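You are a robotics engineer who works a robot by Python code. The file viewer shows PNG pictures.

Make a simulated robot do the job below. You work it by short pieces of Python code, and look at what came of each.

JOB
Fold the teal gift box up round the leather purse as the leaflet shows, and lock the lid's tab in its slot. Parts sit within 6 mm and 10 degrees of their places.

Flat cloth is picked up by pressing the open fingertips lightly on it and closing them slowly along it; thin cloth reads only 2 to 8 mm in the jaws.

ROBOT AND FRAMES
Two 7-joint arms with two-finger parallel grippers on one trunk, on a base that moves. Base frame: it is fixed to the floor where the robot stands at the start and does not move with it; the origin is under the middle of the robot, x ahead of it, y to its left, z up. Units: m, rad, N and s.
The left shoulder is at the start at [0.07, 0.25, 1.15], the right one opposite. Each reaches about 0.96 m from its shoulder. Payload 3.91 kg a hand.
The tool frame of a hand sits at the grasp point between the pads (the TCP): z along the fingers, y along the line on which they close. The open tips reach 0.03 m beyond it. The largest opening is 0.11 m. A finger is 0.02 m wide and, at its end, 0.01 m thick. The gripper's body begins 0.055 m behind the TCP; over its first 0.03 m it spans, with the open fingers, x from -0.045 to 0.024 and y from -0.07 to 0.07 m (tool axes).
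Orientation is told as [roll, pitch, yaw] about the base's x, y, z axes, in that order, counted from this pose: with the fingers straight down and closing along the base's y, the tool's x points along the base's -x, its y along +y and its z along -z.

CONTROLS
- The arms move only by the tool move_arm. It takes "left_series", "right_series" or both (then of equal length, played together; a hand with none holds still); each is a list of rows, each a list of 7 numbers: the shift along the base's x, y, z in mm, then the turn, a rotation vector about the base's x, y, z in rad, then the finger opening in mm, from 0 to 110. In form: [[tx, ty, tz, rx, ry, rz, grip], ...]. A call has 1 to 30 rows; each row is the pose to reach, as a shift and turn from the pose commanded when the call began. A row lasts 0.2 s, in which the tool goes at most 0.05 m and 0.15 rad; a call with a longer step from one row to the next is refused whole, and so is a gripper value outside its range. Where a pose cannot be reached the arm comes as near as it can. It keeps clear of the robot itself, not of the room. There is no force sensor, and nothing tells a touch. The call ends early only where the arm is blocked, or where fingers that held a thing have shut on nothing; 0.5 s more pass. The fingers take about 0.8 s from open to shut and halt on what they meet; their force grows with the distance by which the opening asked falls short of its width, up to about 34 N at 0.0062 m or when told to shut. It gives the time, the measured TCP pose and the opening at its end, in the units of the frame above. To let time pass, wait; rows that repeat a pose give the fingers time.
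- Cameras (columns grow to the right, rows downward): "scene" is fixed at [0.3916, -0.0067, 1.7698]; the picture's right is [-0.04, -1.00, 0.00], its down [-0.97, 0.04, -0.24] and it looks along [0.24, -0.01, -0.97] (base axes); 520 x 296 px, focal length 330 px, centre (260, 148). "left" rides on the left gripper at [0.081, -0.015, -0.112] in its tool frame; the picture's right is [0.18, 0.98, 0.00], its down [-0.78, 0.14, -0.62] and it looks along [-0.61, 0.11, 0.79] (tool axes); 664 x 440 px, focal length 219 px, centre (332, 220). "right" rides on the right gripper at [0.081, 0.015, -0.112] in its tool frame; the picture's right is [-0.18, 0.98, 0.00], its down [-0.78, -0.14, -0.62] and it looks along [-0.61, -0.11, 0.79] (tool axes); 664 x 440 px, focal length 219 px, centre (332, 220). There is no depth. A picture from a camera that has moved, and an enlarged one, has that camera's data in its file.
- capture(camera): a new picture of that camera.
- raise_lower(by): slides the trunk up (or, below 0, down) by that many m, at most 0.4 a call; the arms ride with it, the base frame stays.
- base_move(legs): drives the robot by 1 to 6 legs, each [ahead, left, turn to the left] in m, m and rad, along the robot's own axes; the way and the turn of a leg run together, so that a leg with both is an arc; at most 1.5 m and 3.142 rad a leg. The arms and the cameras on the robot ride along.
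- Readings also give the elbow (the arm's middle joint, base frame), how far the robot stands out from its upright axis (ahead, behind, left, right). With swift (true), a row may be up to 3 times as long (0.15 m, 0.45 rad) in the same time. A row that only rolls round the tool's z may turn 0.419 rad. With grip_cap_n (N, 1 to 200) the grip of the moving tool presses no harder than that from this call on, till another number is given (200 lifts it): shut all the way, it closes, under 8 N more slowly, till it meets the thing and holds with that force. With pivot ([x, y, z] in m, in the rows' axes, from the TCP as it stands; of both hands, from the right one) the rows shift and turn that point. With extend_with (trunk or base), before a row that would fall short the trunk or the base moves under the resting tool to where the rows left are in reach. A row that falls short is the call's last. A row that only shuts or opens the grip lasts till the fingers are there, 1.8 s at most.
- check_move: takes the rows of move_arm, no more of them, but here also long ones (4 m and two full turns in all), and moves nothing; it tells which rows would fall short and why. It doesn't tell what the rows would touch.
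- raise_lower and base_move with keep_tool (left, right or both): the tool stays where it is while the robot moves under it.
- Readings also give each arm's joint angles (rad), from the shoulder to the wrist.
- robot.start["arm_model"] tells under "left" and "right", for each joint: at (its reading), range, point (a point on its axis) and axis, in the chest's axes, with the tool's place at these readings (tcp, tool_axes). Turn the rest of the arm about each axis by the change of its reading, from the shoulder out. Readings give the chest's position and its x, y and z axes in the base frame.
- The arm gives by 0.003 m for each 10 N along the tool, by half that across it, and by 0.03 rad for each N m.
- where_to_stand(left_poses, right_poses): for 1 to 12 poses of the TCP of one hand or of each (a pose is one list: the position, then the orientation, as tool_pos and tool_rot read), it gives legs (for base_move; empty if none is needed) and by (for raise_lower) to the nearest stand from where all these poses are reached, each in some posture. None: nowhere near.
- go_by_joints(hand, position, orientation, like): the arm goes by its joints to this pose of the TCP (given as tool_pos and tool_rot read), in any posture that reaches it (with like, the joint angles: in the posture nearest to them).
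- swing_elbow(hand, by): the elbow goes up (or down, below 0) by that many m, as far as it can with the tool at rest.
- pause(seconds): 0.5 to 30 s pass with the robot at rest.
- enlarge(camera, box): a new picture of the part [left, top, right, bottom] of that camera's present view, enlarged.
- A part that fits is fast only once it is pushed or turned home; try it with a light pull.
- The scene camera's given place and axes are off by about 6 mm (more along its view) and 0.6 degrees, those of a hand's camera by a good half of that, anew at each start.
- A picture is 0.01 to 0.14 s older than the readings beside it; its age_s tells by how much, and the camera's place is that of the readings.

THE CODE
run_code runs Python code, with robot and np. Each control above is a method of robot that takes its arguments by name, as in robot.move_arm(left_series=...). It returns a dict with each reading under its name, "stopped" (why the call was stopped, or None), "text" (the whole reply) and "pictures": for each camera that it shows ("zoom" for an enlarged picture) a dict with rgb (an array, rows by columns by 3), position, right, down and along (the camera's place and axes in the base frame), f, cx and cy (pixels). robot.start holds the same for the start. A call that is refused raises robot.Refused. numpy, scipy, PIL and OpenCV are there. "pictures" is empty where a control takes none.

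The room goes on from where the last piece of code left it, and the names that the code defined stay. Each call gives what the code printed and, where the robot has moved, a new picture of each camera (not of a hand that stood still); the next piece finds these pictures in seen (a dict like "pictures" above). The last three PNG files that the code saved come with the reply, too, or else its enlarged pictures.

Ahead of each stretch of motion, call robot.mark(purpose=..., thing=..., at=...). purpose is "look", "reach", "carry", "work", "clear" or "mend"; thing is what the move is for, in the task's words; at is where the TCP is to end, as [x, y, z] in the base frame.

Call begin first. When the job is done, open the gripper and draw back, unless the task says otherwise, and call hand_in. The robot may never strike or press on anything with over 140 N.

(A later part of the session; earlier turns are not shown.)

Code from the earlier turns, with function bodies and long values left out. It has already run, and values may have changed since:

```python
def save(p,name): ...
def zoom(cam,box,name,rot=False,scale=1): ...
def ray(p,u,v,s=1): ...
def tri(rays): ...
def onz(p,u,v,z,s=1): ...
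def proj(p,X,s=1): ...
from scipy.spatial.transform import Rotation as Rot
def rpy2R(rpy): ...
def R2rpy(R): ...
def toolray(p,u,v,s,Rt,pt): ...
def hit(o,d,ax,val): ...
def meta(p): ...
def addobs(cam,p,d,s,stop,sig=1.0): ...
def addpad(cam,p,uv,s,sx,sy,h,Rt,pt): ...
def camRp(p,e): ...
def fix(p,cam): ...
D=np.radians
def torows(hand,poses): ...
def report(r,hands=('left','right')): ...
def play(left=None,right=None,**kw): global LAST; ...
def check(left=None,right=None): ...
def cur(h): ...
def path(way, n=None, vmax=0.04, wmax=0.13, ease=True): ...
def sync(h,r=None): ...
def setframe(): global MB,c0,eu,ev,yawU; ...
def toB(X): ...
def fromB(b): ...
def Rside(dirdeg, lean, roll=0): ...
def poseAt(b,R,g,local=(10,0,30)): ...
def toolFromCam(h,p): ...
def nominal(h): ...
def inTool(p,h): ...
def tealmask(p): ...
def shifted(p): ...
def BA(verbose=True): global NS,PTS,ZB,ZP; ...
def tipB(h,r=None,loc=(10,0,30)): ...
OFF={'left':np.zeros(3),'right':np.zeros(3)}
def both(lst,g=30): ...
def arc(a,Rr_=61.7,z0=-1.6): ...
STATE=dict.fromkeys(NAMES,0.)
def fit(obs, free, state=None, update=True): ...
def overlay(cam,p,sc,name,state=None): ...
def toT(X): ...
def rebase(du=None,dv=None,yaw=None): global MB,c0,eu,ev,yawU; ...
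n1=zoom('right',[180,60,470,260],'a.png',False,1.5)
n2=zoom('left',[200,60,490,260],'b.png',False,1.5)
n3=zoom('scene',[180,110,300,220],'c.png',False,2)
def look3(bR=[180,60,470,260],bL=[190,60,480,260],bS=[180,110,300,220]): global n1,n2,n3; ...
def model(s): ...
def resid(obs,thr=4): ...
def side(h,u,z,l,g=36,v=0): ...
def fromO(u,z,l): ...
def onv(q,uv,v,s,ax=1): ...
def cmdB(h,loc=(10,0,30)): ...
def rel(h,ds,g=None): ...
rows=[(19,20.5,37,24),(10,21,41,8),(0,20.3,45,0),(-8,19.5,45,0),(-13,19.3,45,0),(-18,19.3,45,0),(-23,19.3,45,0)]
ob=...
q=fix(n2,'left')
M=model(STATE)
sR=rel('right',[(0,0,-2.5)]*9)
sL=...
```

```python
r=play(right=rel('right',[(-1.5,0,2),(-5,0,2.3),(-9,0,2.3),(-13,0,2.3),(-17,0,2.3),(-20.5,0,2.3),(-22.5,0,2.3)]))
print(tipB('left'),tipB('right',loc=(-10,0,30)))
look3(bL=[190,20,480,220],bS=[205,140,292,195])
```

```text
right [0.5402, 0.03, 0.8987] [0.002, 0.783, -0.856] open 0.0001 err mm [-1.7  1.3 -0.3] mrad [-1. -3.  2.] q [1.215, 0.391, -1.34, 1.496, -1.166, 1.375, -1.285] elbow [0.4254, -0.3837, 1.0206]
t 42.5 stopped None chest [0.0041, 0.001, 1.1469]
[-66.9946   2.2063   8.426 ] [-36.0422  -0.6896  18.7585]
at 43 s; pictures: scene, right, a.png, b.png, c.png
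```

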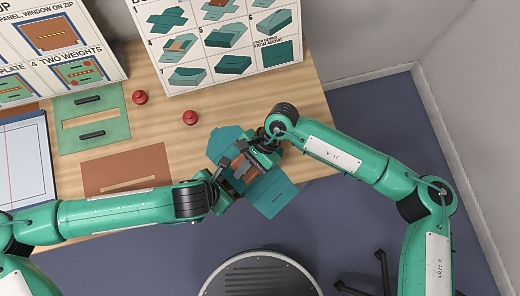

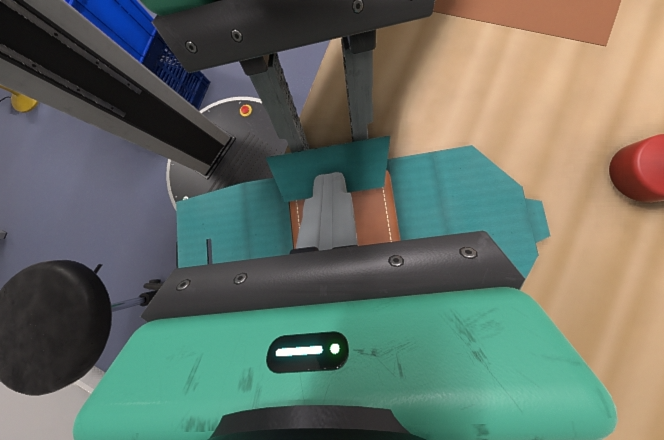

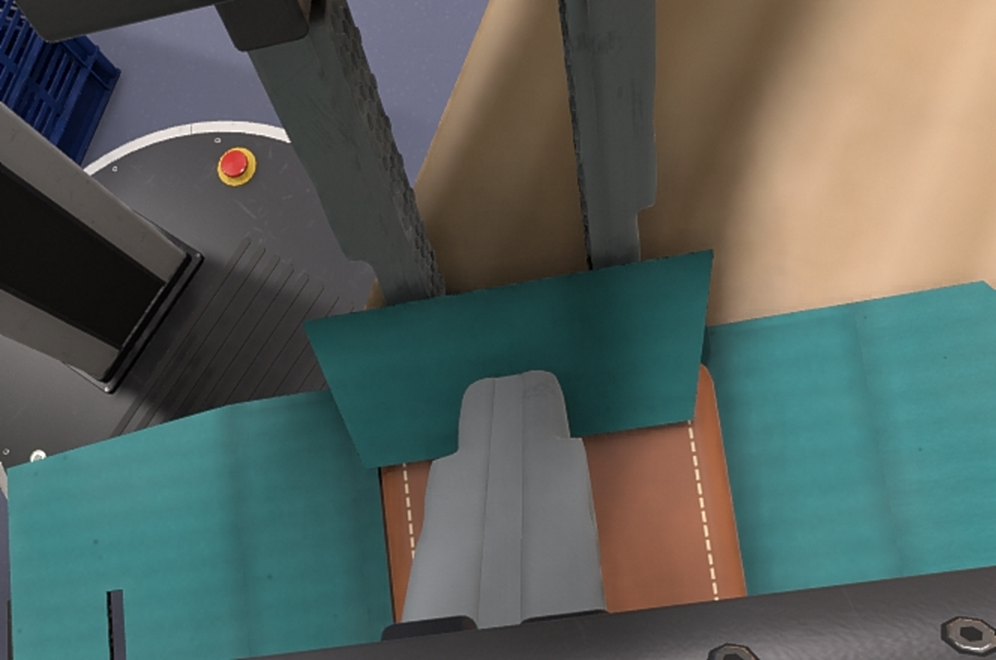

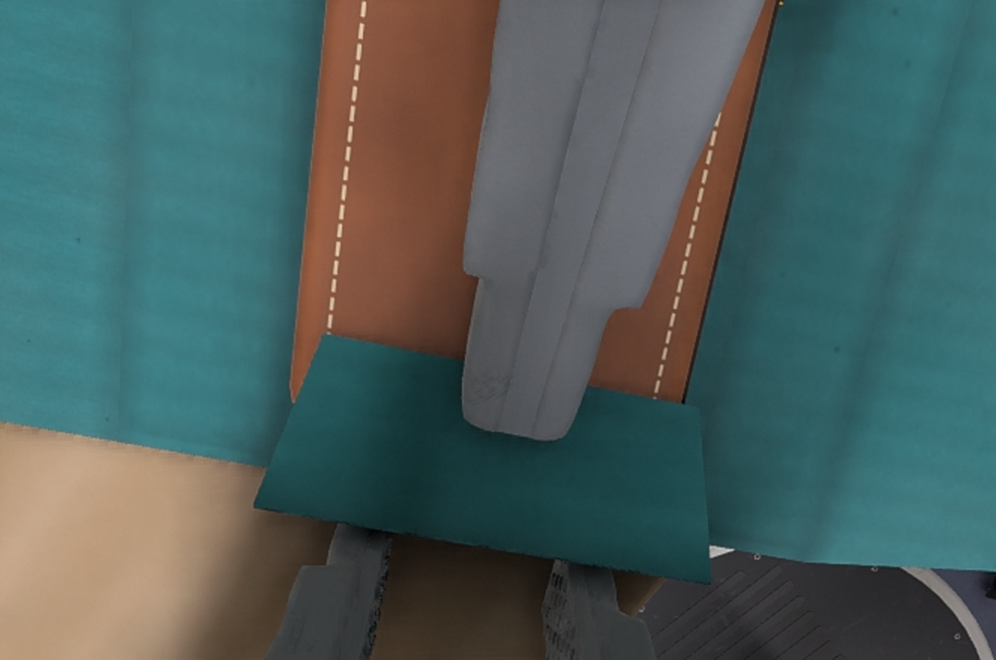

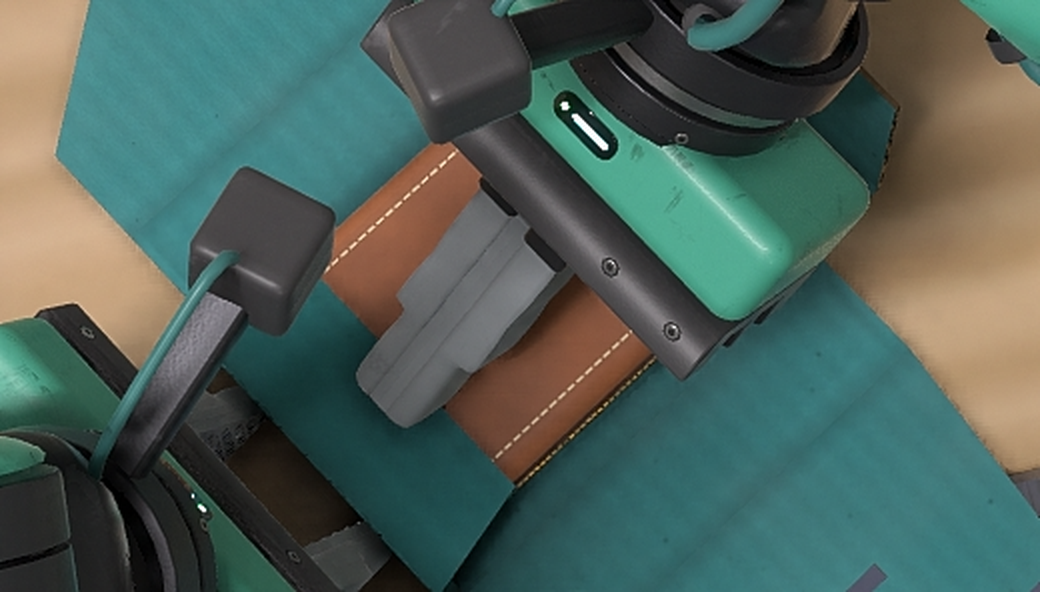

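```python
STATE.update(L1=80,L2=115,R1=58,R2=15)
ob=[('right',n1,1.5,{'L1f':(303,323),'L1b':(714,250),'L2f':(366,468),'L2b':(693,419),'Bsl':(985,281),'Fsbl':(106,591),'F2l':(7,468)}),
     ('left',n2,1.5,{'L2b':(325,332),'L2f':(700,406),'L1b':(252,507),'L1f':(711,584)}),
    ('scene',n3,2,{'Bsl':(55,153),'R0f':(829,261),'R2f':(895,106)})]
fit(ob,['du','dv','yaw','L1','L2','R1']);rebase()
overlay('scene',n3,2,'b.png')
z=zoom('scene',[250,125,300,175],'a.png',False,2)
```

```text
{'du': (-1.1, 0.6), 'dv': (-0.4, 0.6), 'yaw': (-0.1, 0.1), 'L1': (81.2, 0.8), 'L2': (114.4, 1.6), 'R1': (53.1, 1.2)} rms 0.84 max 4.1
box [0.554  0.0144 0.8516] 40.63202713383438 [ 1.8497 76.7288 -0.0075]
at 43 s; pictures: b.png, a.png
```

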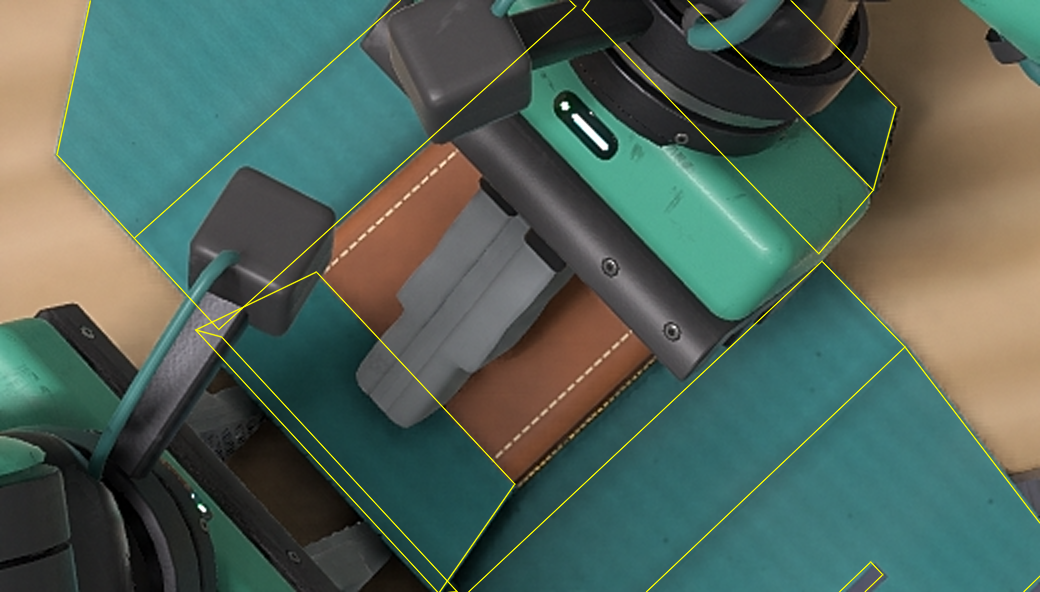

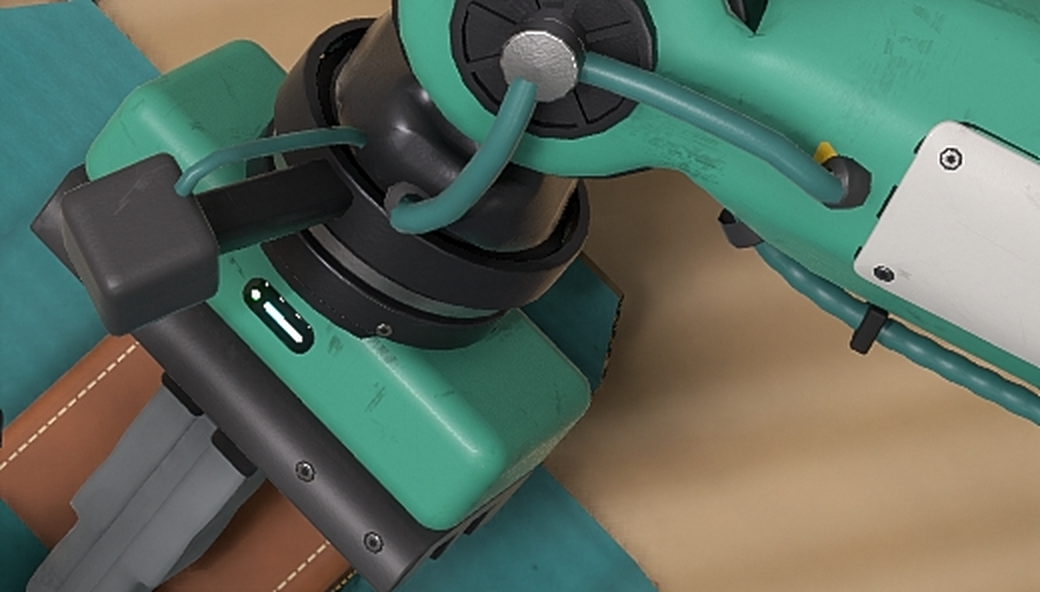

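```python
OFF['right']=np.array([0.8,0,0])
robot.mark(purpose='clear',thing='left side flap of the teal gift box',at=[float(x) for x in side('right',*fromO(20,72,32))[0]])
rows=[(-32,21,45),(-29,27,45),(-28,34,44),(-29,42,42),(-27,52,40),(-12,64,36),(20,72,32)]
r=play(right=[side('right',*fromO(u,z,l),0) for u,z,l in rows])
look3(bL=[190,20,480,220],bR=[180,20,470,220],bS=[205,140,292,195])
```

```text
right [0.5725, -0.0059, 0.953] [0.001, 0.563, -0.864] open 0.0001 err mm [ 0.1  1.1 -1.4] mrad [ 4.  2. -3.] q [1.37, 0.421, -1.358, 1.513, -1.239, 1.48, -1.208] elbow [0.4352, -0.3966, 1.076]
t 44.5 stopped None chest [0.0043, 0.001, 1.1469]
at 45 s; pictures: scene, right, a.png, b.png, c.png
```

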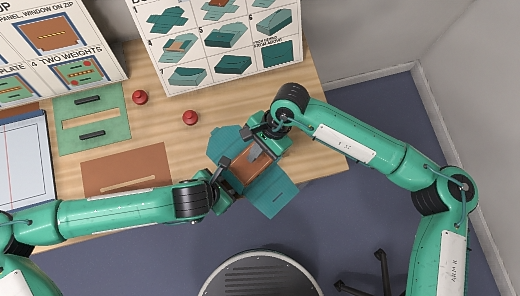

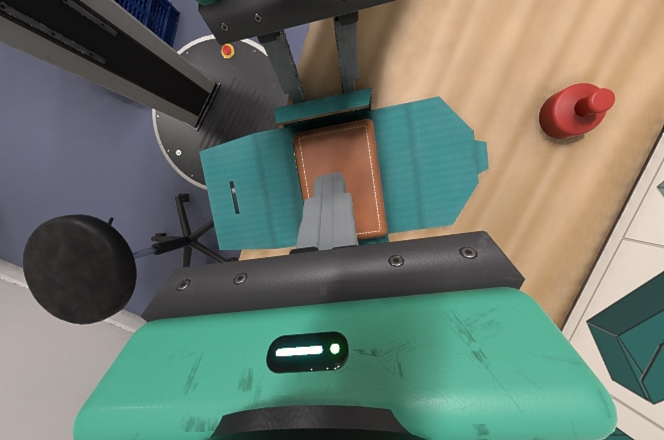

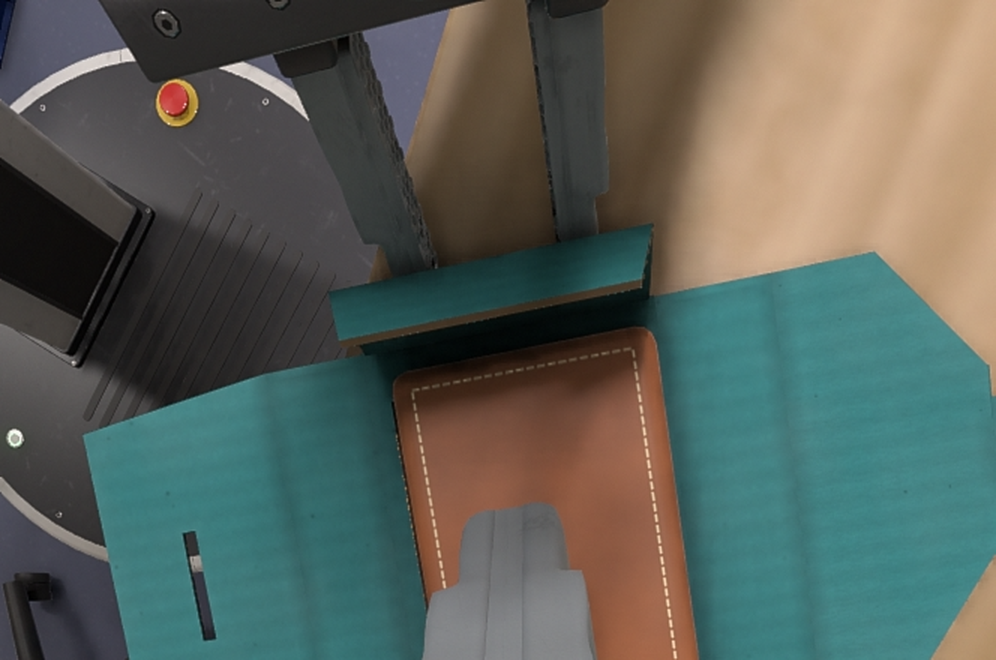

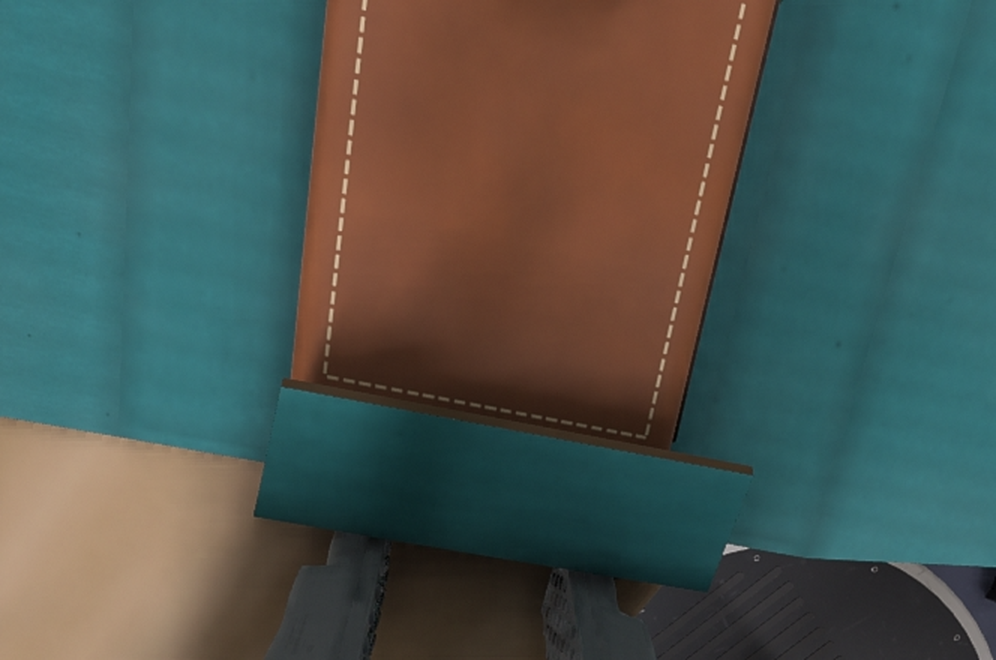

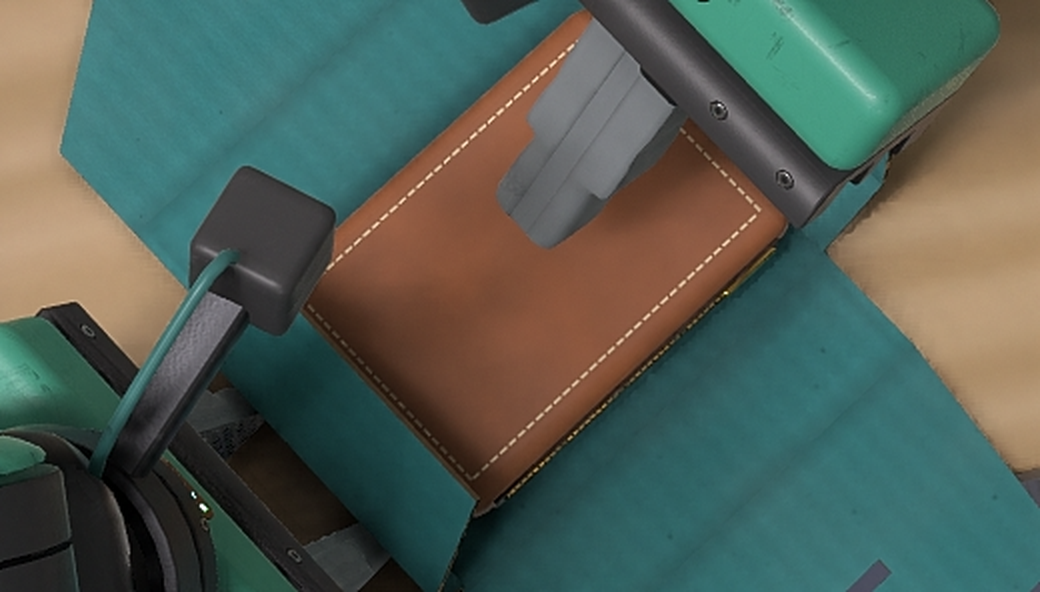

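```python
STATE.update(L1=75,L2=60)
ob=[('right',n1,1.5,{'L1f':(329,293),'L1b':(654,224),'L2f':(340,344),'L2b':(642,283),'Bsl':(875,252),'Fsbl':(182,533),'F2l':(83,436),'Fsar':(216,639),'pLf':(412,390),'pLb':(634,348)}),
     ('left',n2,1.5,{'L2b':(281,382),'L2f':(753,471),'L1b':(253,516),'L1f':(709,591),'pLb':(325,376),'pLf':(647,437)}),
    ('scene',n3,2,{'Bsl':(61,151),'R0f':(828,251),'L2f':(476,500),'pLf':(472,479),'pRf':(761,211)})]
fit(ob,['du','dv','yaw','L1','L2','pu','pv','py']);rebase()
print(tipB('left'))
```

```text
{'du': (1.8, 0.6), 'dv': (-0.3, 0.5), 'yaw': (0.1, 0.1), 'L1': (74.8, 0.9), 'L2': (58.8, 1.3), 'pu': (5.9, 0.4), 'pv': (4.0, 0.4), 'py': (-0.1, 0.3)} rms 0.42 max 1.6
box [0.5549 0.0128 0.8516] 40.738956628792714 [ 3.6244 77.3004 -0.0075]
[-67.2836   3.0709   8.5669]
at 45 s; pictures: none, as the robot has not moved
```

```python
old=n2
r=robot.pause(seconds=3);LAST=r
n2=zoom('left',[190,20,480,220],'b.png',False,1.5)
print(np.abs(np.asarray(n2['rgb']).astype(int)-np.asarray(old['rgb'])).mean())
```

```text
2.878606471339905
at 48 s; pictures: scene, b.png
```

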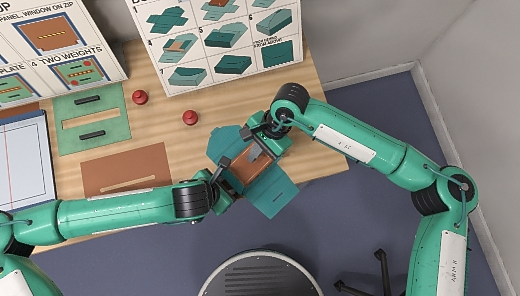

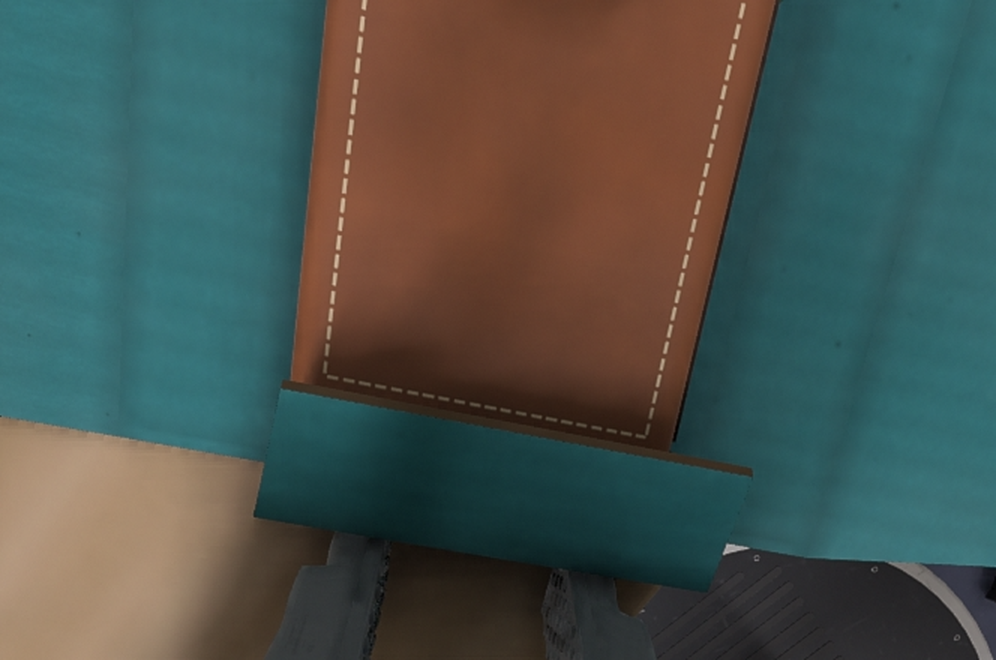

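```python
robot.mark(purpose='reach',thing='right side flap of the teal gift box',at=[float(x) for x in side('right',105,44,12)[0]])
seq=path([cur('right'),side('right',55,78,22,24),side('right',98,70,14,36),side('right',107,54,12,36),side('right',103,43,12,36)],vmax=0.03)
r=play(right=seq)
print(tipB('right'))
n1=zoom('right',[180,60,470,260],'a.png',False,1.5)
```

```text
right [0.6315, -0.0778, 0.9226] [0.004, 0.211, -0.856] open 0.0361 err mm [-1.6  0.2  0.7] mrad [ 4. -2.  3.] q [1.454, 0.456, -1.492, 1.459, -1.478, 1.52, -1.29] elbow [0.4348, -0.4055, 1.1056]
t 49.0 stopped None chest [0.0052, 0.0007, 1.1488]
[102.5492  -1.0372  43.7365]
at 49 s; pictures: scene, right, a.png
```

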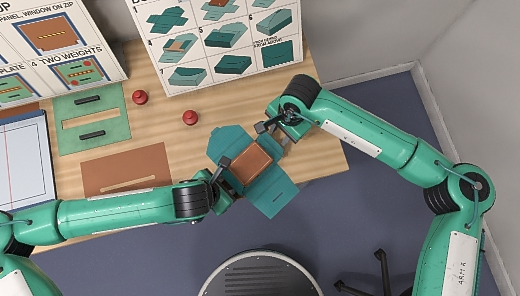

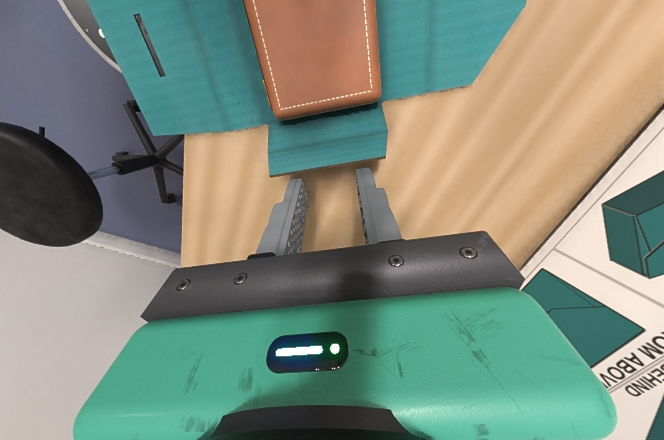

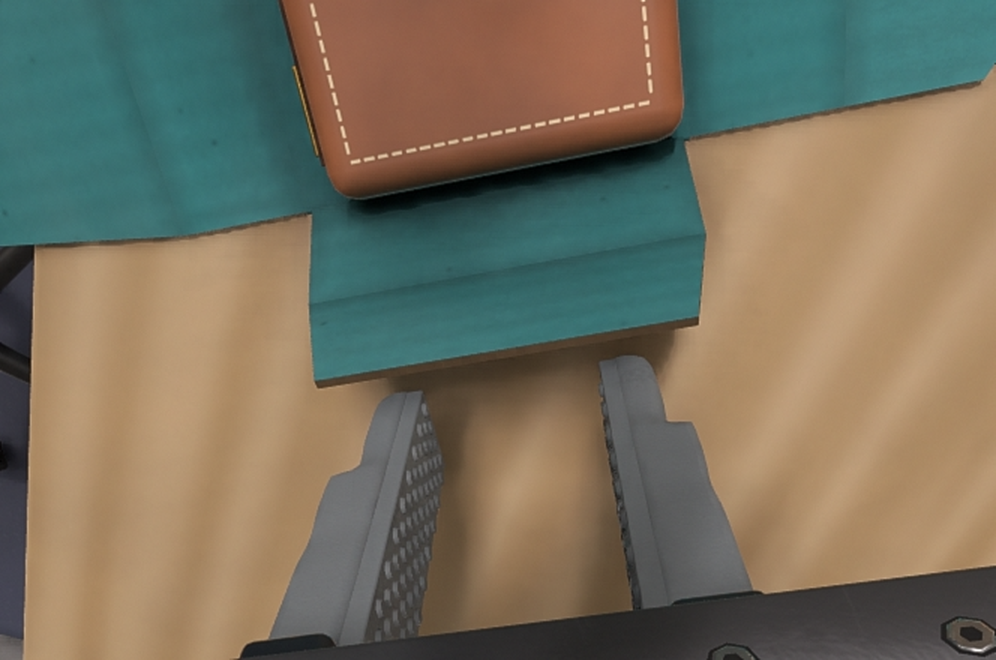

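```python
fit([('right',n1,1.5,{'R0f':(312,212),'R0b':(685,139),'R1f':(308,306),'R1b':(706,236),'R2f':(315,381),'R2b':(699,317),'F1r':(190,233),'Bsr':(983,80)})],['du','dv','R1','R2'],update=False)
robot.mark(purpose='work',thing='right side wall and flap of the teal gift box',at=[float(x) for x in side('right',*fromO(27,24,35))[0]])
rows=[(95,43,11),(85,44,11),(75,45,13),(65,46,17),(56,46,21),(48,46,24),(41,46,27),(36,46.5,29)]
r=play(right=[side('right',u,z,l) for u,z,l in rows])
print(tipB('right'))
look3(bL=[190,0,480,200],bS=[205,140,292,195])
```

```text
{'du': (0.1, 1.0), 'dv': (-0.2, 0.9), 'R1': (48.7, 1.1), 'R2': (23.1, 1.6)} rms 0.52 max 1.6
right [0.5926, -0.0322, 0.9177] [0.0, 0.506, -0.859] open 0.0361 err mm [-1.5  0.5 -1.8] mrad [-0. -0.  1.] q [1.353, 0.44, -1.396, 1.463, -1.293, 1.48, -1.292] elbow [0.4325, -0.4024, 1.0711]
t 51.1 stopped None chest [0.0052, 0.0008, 1.1488]
[35.3861 -0.8295 44.6827]
at 51 s; pictures: scene, right, a.png, b.png, c.png
```

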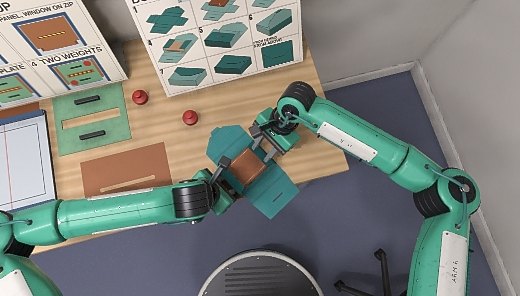

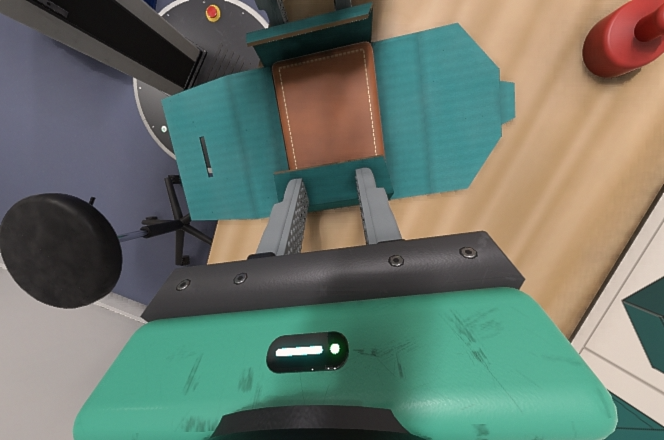

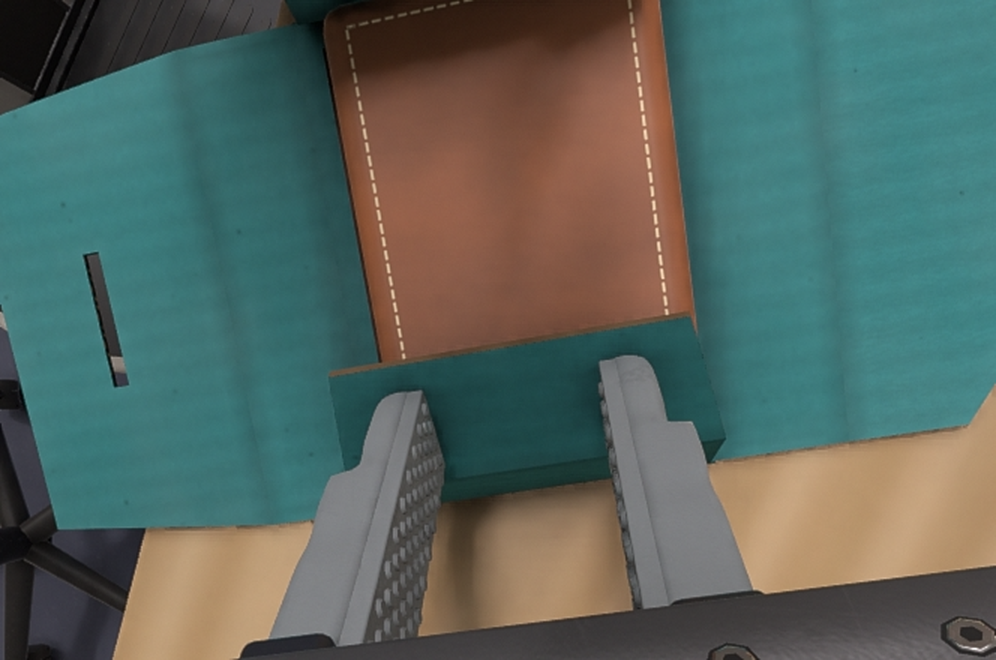

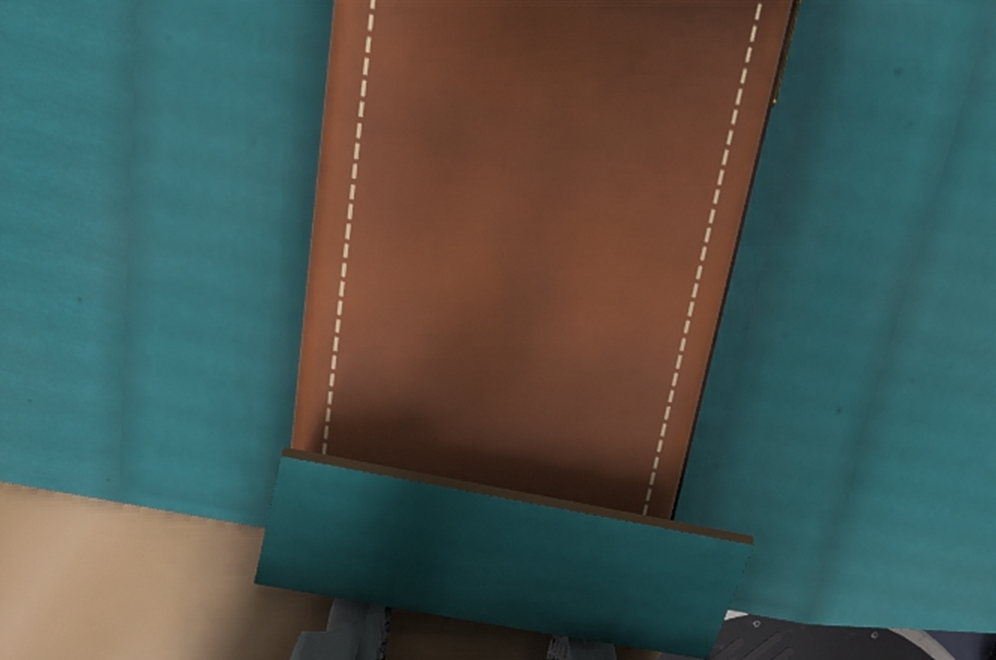

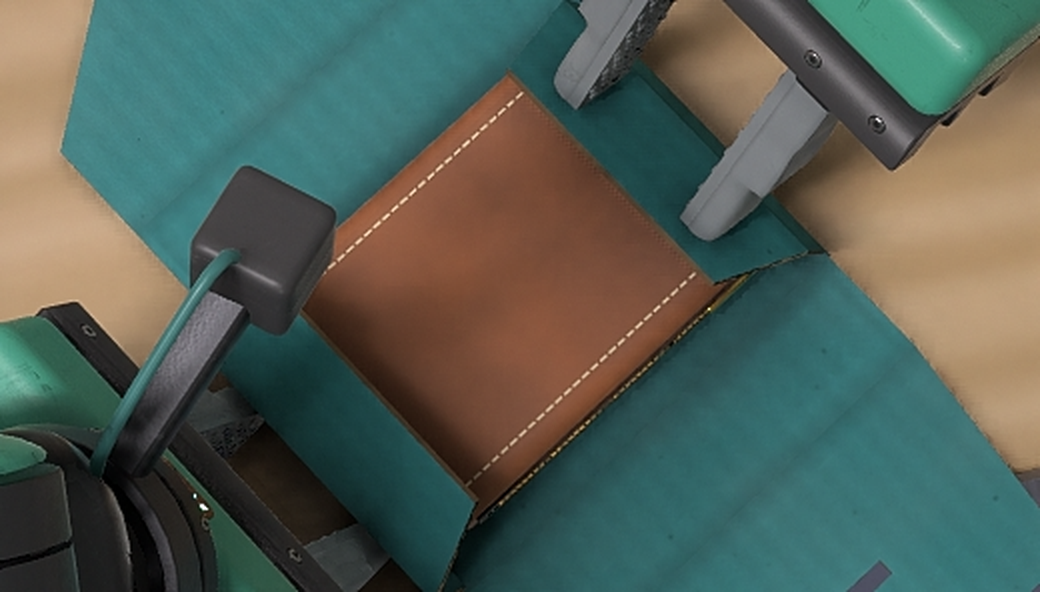

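```python
rows=[(32,47.5,32,28),(27.5,50,37,18),(*fromO(38,42,42),8),(*fromO(34,42,45),0),(*fromO(34,42,45),0)]
sR=[side('right',u,z,l,g) for u,z,l,g in rows]
tgt=poseAt([-22,25,66],Rside(90,4),110)
sL=path([cur('left'),poseAt([-84,0,12],Rside(180,24),36),poseAt([-100,2,42],Rside(176,20),46),poseAt([-80,12,72],Rside(140,10),85),tgt],vmax=0.03)
sL=[cur('left')]*4+sL
print(len(sL));check(left=sL,right=sR)
robot.mark(purpose='reach',thing='both side flaps of the teal gift box',at=[float(x) for x in poseAt([-20,25,43],Rside(90,4),110)[0]])
r=play(left=sL,right=sR)
print(tipB('left'),tipB('right',loc=(-10,0,30)))
look3(bR=[180,20,470,220],bL=[190,40,480,240],bS=[205,140,292,195])
```

```text
19
every row is in reach
left [0.5706, 0.0542, 0.9482] [-0.002, 0.073, 0.709] open 0.1101 err mm [1.9 0.6 1.3] mrad [-4.  1. -2.] q [1.602, 0.454, -1.634, 1.702, -1.487, 1.489, -1.19] elbow [0.4377, 0.409, 1.1574]
right [0.5856, -0.0229, 0.9227] [0.004, 0.785, -0.857] open 0.0 err mm [-1.3  1.4  0.8] mrad [ 2. -2. -0.] q [1.255, 0.44, -1.302, 1.389, -1.108, 1.485, -1.389] elbow [0.4249, -0.404, 1.04]
t 55.4 stopped None chest [0.0056, 0.0002, 1.149]
[-21.1131  26.7435  67.3859] [32.9277  0.0347 42.7869]
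at 55 s; pictures: scene, right, left, a.png, b.png, c.png
```

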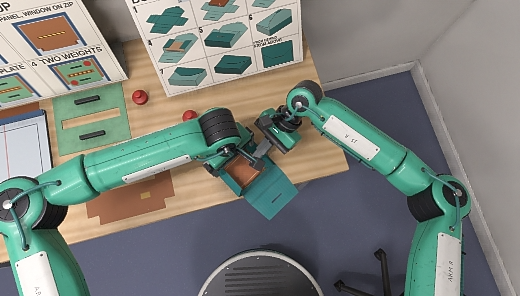

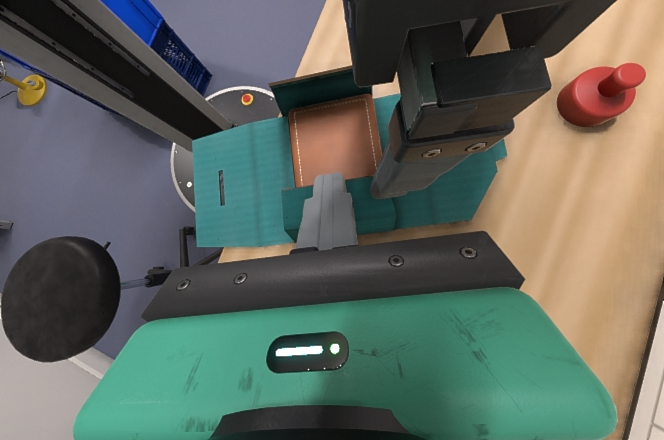

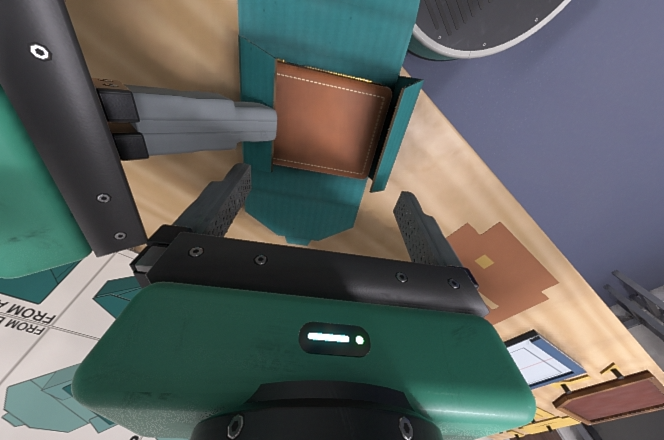

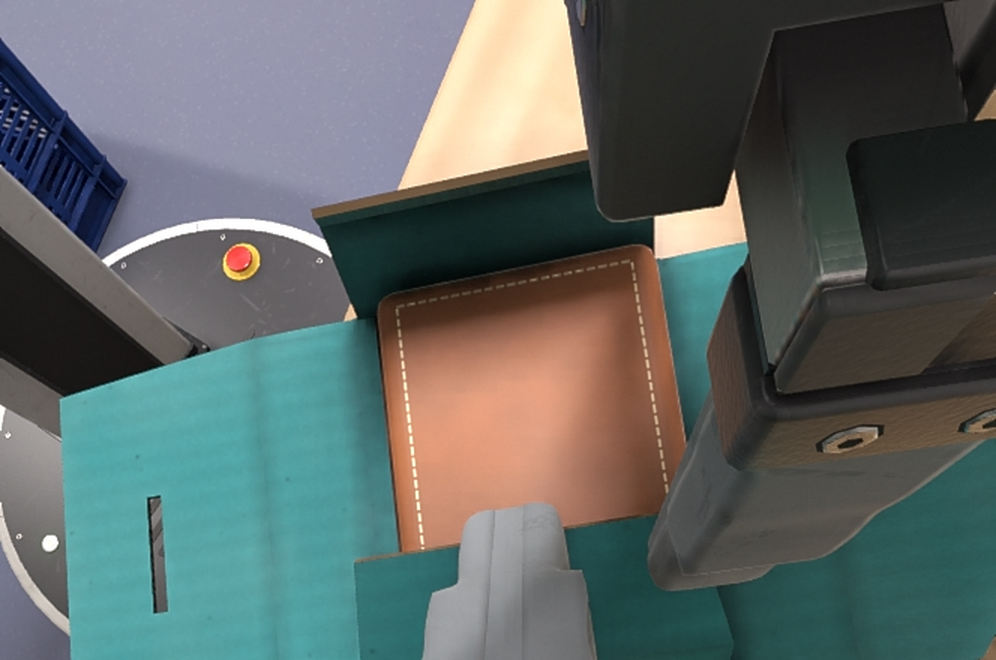

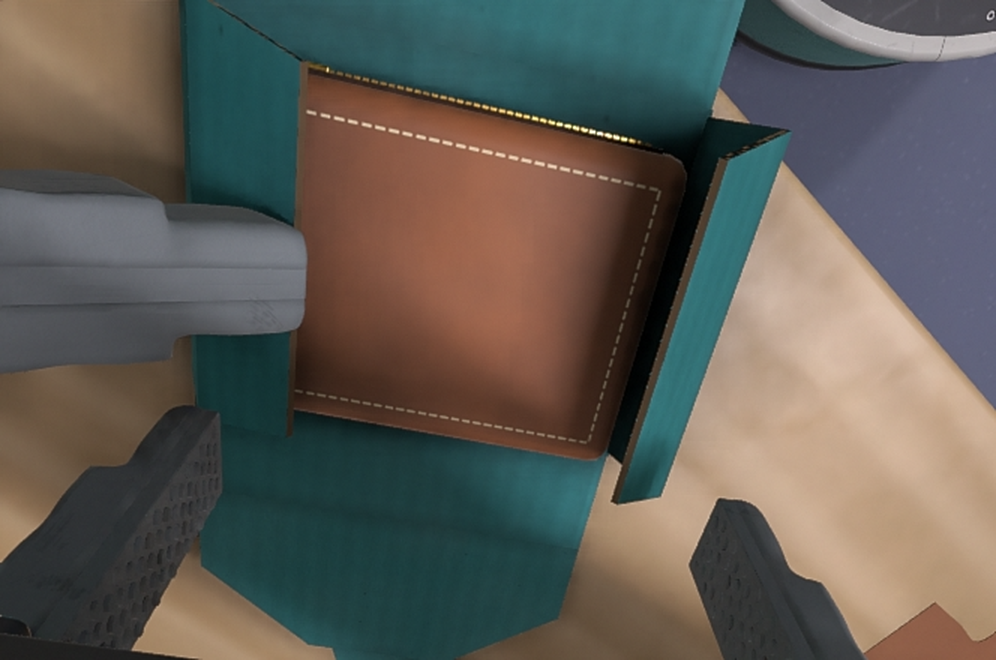

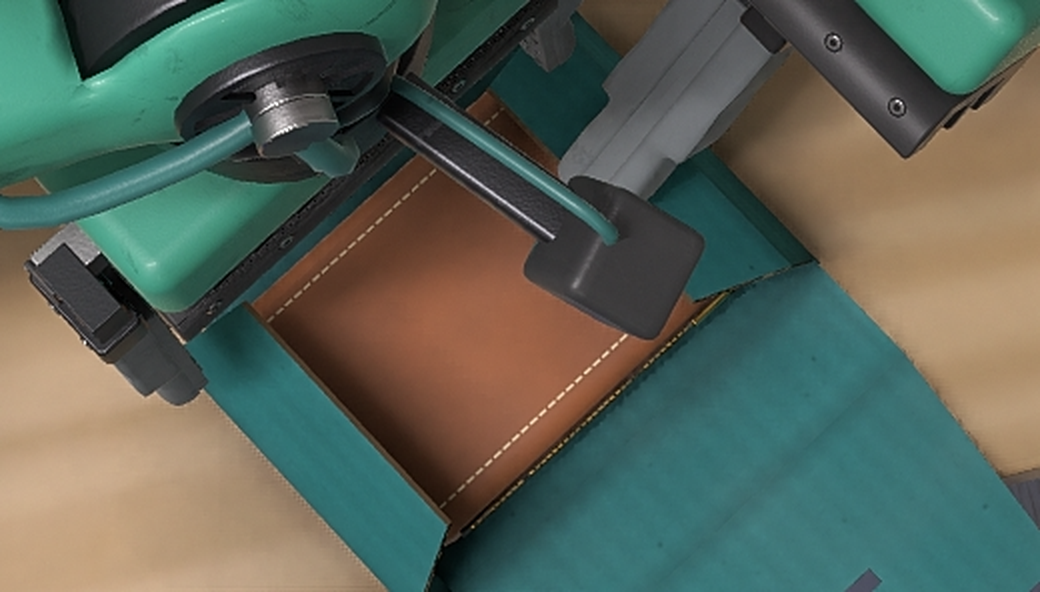

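```python
STATE.update(R1=108,R2=45,pu=0)
ob=[('right',n1,1.5,{'L2f':(314,218),'Fsbl':(147,497),'F2l':(60,398),'Fsar':(168,612),'pLf':(397,306),'pLb':(633,261),'R2f':(354,560),'R1b':(733,642)}),
     ('left',n2,1.5,{'L2b':(612,503),'L2f':(720,158),'L1b':(660,496),'L1f':(787,130),'L0f':(710,118),'pLb':(589,441),'pLf':(660,189),'R2f':(307,63),'R2b':(292,436),'Bsl':(559,618),'Bsr':(201,564)}),
    ('scene',n3,2,{'R0f':(818,263),'L2f':(449,521),'L2b':(249,301),'R2f':(692,302)})]
fit(ob,['du','dv','yaw','L1','L2','R1','R2','pu','pv','py']);rebase()
M=model(STATE)
for k in ['R1b','R2b','L1b','L2b']: print(k,M[k])
for y in(-55,55): print(tipB('left',loc=(10,y,30)),tipB('left',loc=(-10,y,30)))
print(tipB('right',loc=(-10,0,30)))
```

```text
{'du': (-3.2, 0.6), 'dv': (-0.1, 0.5), 'yaw': (-0.4, 0.1), 'L1': (68.6, 1.3), 'L2': (59.6, 2.0), 'R1': (112.5, 1.5), 'R2': (30.7, 3.0), 'pu': (-2.2, 0.4), 'pv': (3.8, 0.5), 'py': (0.0, 0.5)} rms 0.53 max 1.5
box [0.5528 0.0152 0.8516] 40.38225401147797 [ 0.8651 75.7379 -0.0075]
R1b [53.0549 45.3    27.1644]
R2b [25.842  37.3    47.5473]
L1b [-75.0162  45.3     27.3774]
L2b [-53.9628  37.3     54.0748]
[36.8903 26.9242 67.4956] [36.8066 46.8708 66.0369]
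[-73.1085  26.4465  67.2762] [-73.1922  46.3931  65.8175]
[36.097   0.3136 42.7869]
at 55 s; pictures: none, as the robot has not moved
```

```python
OFF['left']=np.array([-0.5,-1.0,0])
def back(u,v,z,l,g,loc=(10,0,30)): return poseAt(np.array([u,v,z])+OFF['left'],Rside(90,l),g,loc)
robot.mark(purpose='work',thing='both side flaps of the teal gift box',at=[float(x) for x in back(0,24,26,0,74)[0]])
sL=[back(u,v,z,l,g) for u,v,z,l,g in[(-16,25,60,3,107),(-13,24.5,51,1.5,103),(-10,24,45,0,96),(-6,24,41.5,0,88),(-2,24,38,0,79),(0,24,35,0,74),(0,24,32,0,74)]]
r=play(left=sL)
print(tipB('left'))
look3(bR=[180,60,470,260],bL=[190,20,480,220],bS=[205,140,292,195])
```

```text
left [0.5781, 0.0367, 0.915] [-0.003, 0.002, 0.7] open 0.0736 err mm [ 0.5 -0.2  1.4] mrad [-4. -0. -5.] q [1.585, 0.387, -1.693, 1.663, -1.569, 1.447, -1.166] elbow [0.4484, 0.3803, 1.1512]
t 57.2 stopped None chest [0.0041, -0.0001, 1.148]
[ 0.0111 23.1612 33.3968]
at 57 s; pictures: scene, left, a.png, b.png, c.png
```

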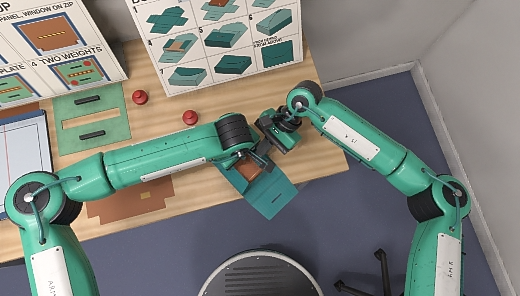

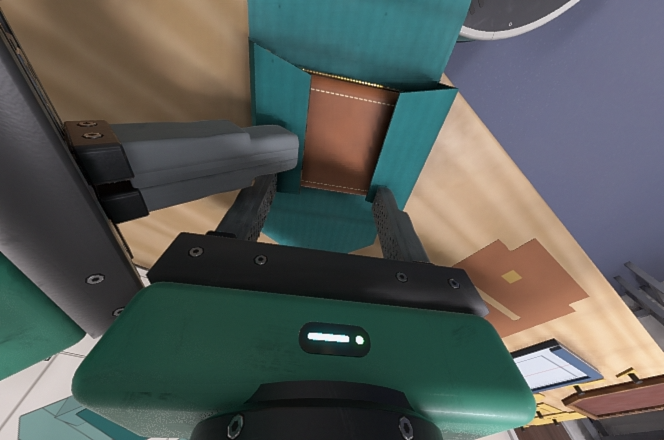

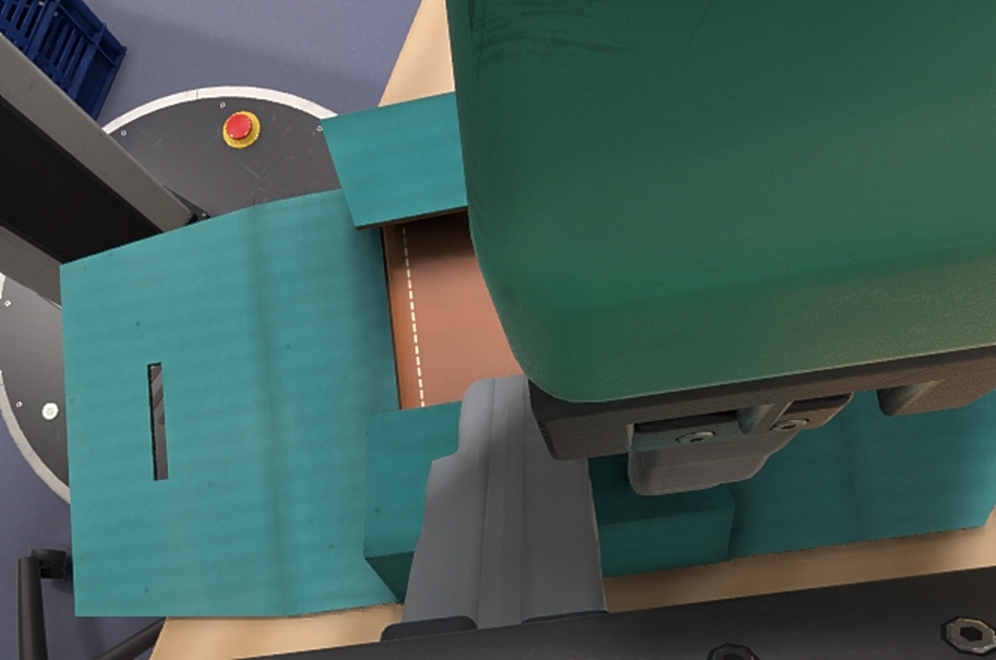

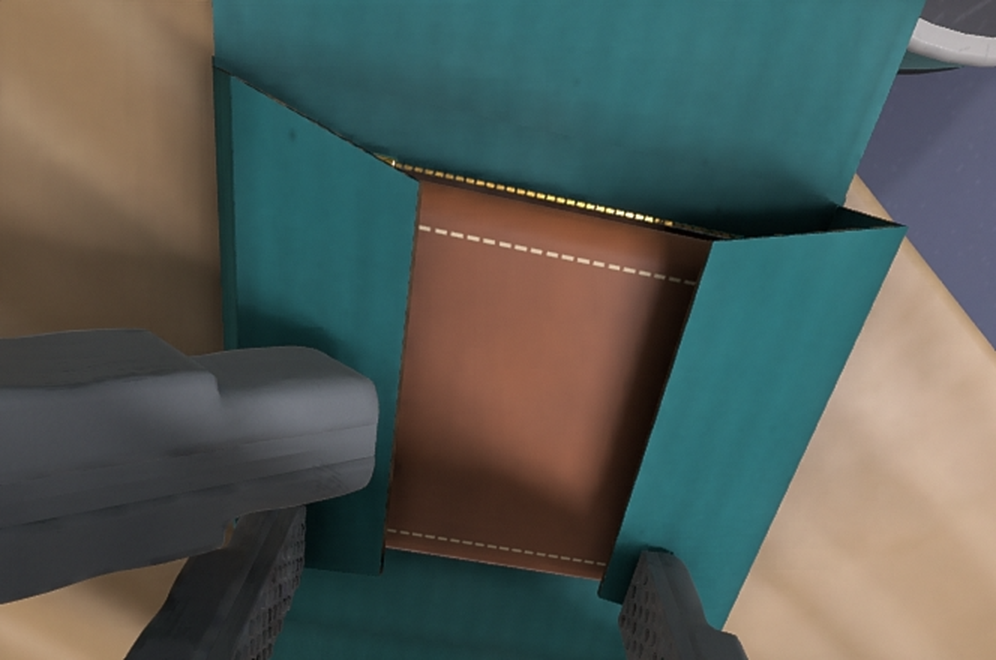

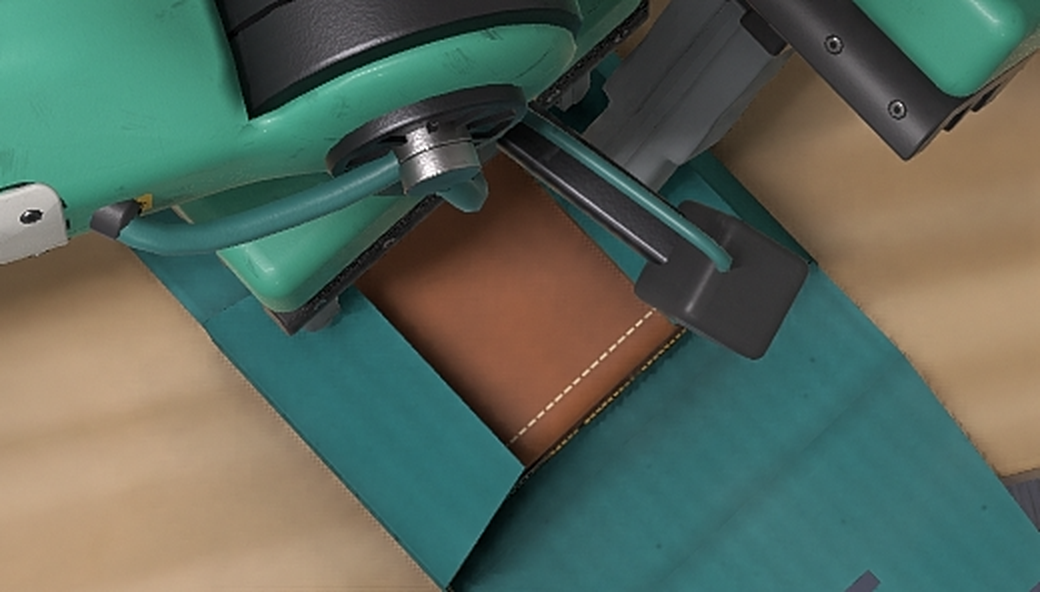

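```python
STATE.update(L1=90,L2=85,R1=112,R2=50)
ob=[('right',n1,1.5,{'L2f':(356,228),'L1f':(322,121),'Fsbl':(147,364),'F2l':(60,265),'F2r':(76,616),'Fsar':(168,479),'R2f':(368,416),'R1f':(363,557),'R1b':(734,510),'Bsr':(983,526)}),
     ('left',n2,1.5,{'L2b':(597,596),'L2f':(713,241),'L1f':(906,225),'L0f':(838,205),'R2f':(420,181),'R2b':(382,574),'R1f':(231,76),'R0f':(214,57)}),
    ('scene',n3,2,{'R0f':(817,265),'L2f':(525,468),'L1f':(447,586)})]
fit(ob,['du','dv','yaw','L1','L2','R1','R2']);rebase()
M=model(STATE)
for k in ['R1b','R2b','L1b','L2b']: print(k,M[k])
for y in(-37,37): print(tipB('left',loc=(10,y,30)),tipB('left',loc=(-10,y,30)))
print(tipB('right',loc=(-10,0,30)))
OFF['right']=np.array([1.3,0,0])
sR=[side('right',*fromO(u,z,l),0,v) for u,z,l,v in[(33,42,50,0),(26,43,56,-1),(16,41,59,-2),(9,32,59,-2),(8,23,59,-2),(8,19.3,59,-2),(42,19,59,-2)]]
check(right=sR)
```

```text
{'du': (-0.7, 0.6), 'dv': (-0.4, 0.5), 'yaw': (0.1, 0.1), 'L1': (90.8, 0.8), 'L2': (83.3, 1.5), 'R1': (112.0, 0.7), 'R2': (50.4, 1.8)} rms 0.78 max 3.7
box [0.5521 0.0154 0.8516] 40.48756550134479 [ 0.4708 75.0963 -0.0075]
R1b [53.274  45.3    27.2541]
R2b [20.8651 37.3    37.5334]
L1b [-63.8908  45.3     29.3972]
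L2b [-30.071   37.3     32.8937]
[37.704  23.2936 33.5078] [37.8368 43.2932 33.4678]
[-36.2941  23.7846  33.2858] [-36.1612  43.7842  33.2458]
[36.6301  0.3321 42.4869]
every row is in reach
at 57 s; pictures: scene
```

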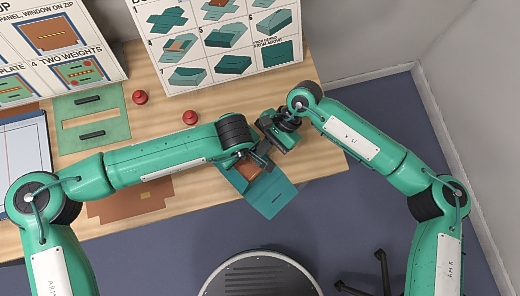

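```python
def Rback(l,tilt): return MB@Rot.from_euler('y',D(tilt)).as_matrix()@MB.T@Rside(90,l)
def backL(u,v,z,l,tilt,g): return poseAt(np.array([u,v,z])+OFF['left'],Rback(l,tilt),g,(10,g/2+5,30))
sL=[backL(-42,24,z,0,t,74) for z,t in[(29,-1.5),(25,-3),(22,-4),(19.8,-4.5)]]
sR=[side('right',*fromO(u,z,l),0,v) for u,z,l,v in[(34,42,50,0),(27,42,56,-1),(17,39,59,-2),(9,32,59,-2),(7,24,59,-2),(8,19.8,59,-2),(13,19.3,59,-2),(18,19.3,59,-2)]]
robot.mark(purpose='work',thing='right side flap of the teal gift box',at=[float(x) for x in side('right',*fromO(32,19.3,59),0,-2)[0]])
r=play(left=sL,right=sR)
for y in(-42,42): print(tipB('left',loc=(0,y,30)))
print(tipB('right',loc=(-10,0,30)))
look3(bR=[180,60,470,260],bL=[190,20,480,220],bS=[205,140,292,195])
```

```text
left [0.5761, 0.0377, 0.9089] [-0.07, -0.003, 0.705] open 0.0736 err mm [ 0.8 -1.4  4.3] mrad [ 8.  3. -2.] q [1.571, 0.424, -1.691, 1.716, -1.623, 1.386, -1.138] elbow [0.4416, 0.3978, 1.1439]
right [0.5743, -0.0162, 0.8941] [-0.002, 1.031, -0.869] open 0.0 err mm [-2.2  0.  -0.8] mrad [ 0.  2. -3.] q [1.127, 0.421, -1.236, 1.309, -0.97, 1.489, -1.494] elbow [0.4106, -0.3964, 0.9943]
t 59.3 stopped None chest [0.0037, 0.0001, 1.148]
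[42.6182 32.7364 30.2878]
[-41.176   32.8916  24.4126]
[17.8526 -3.5979 18.4796]
at 59 s; pictures: scene, right, left, a.png, b.png, c.png
```

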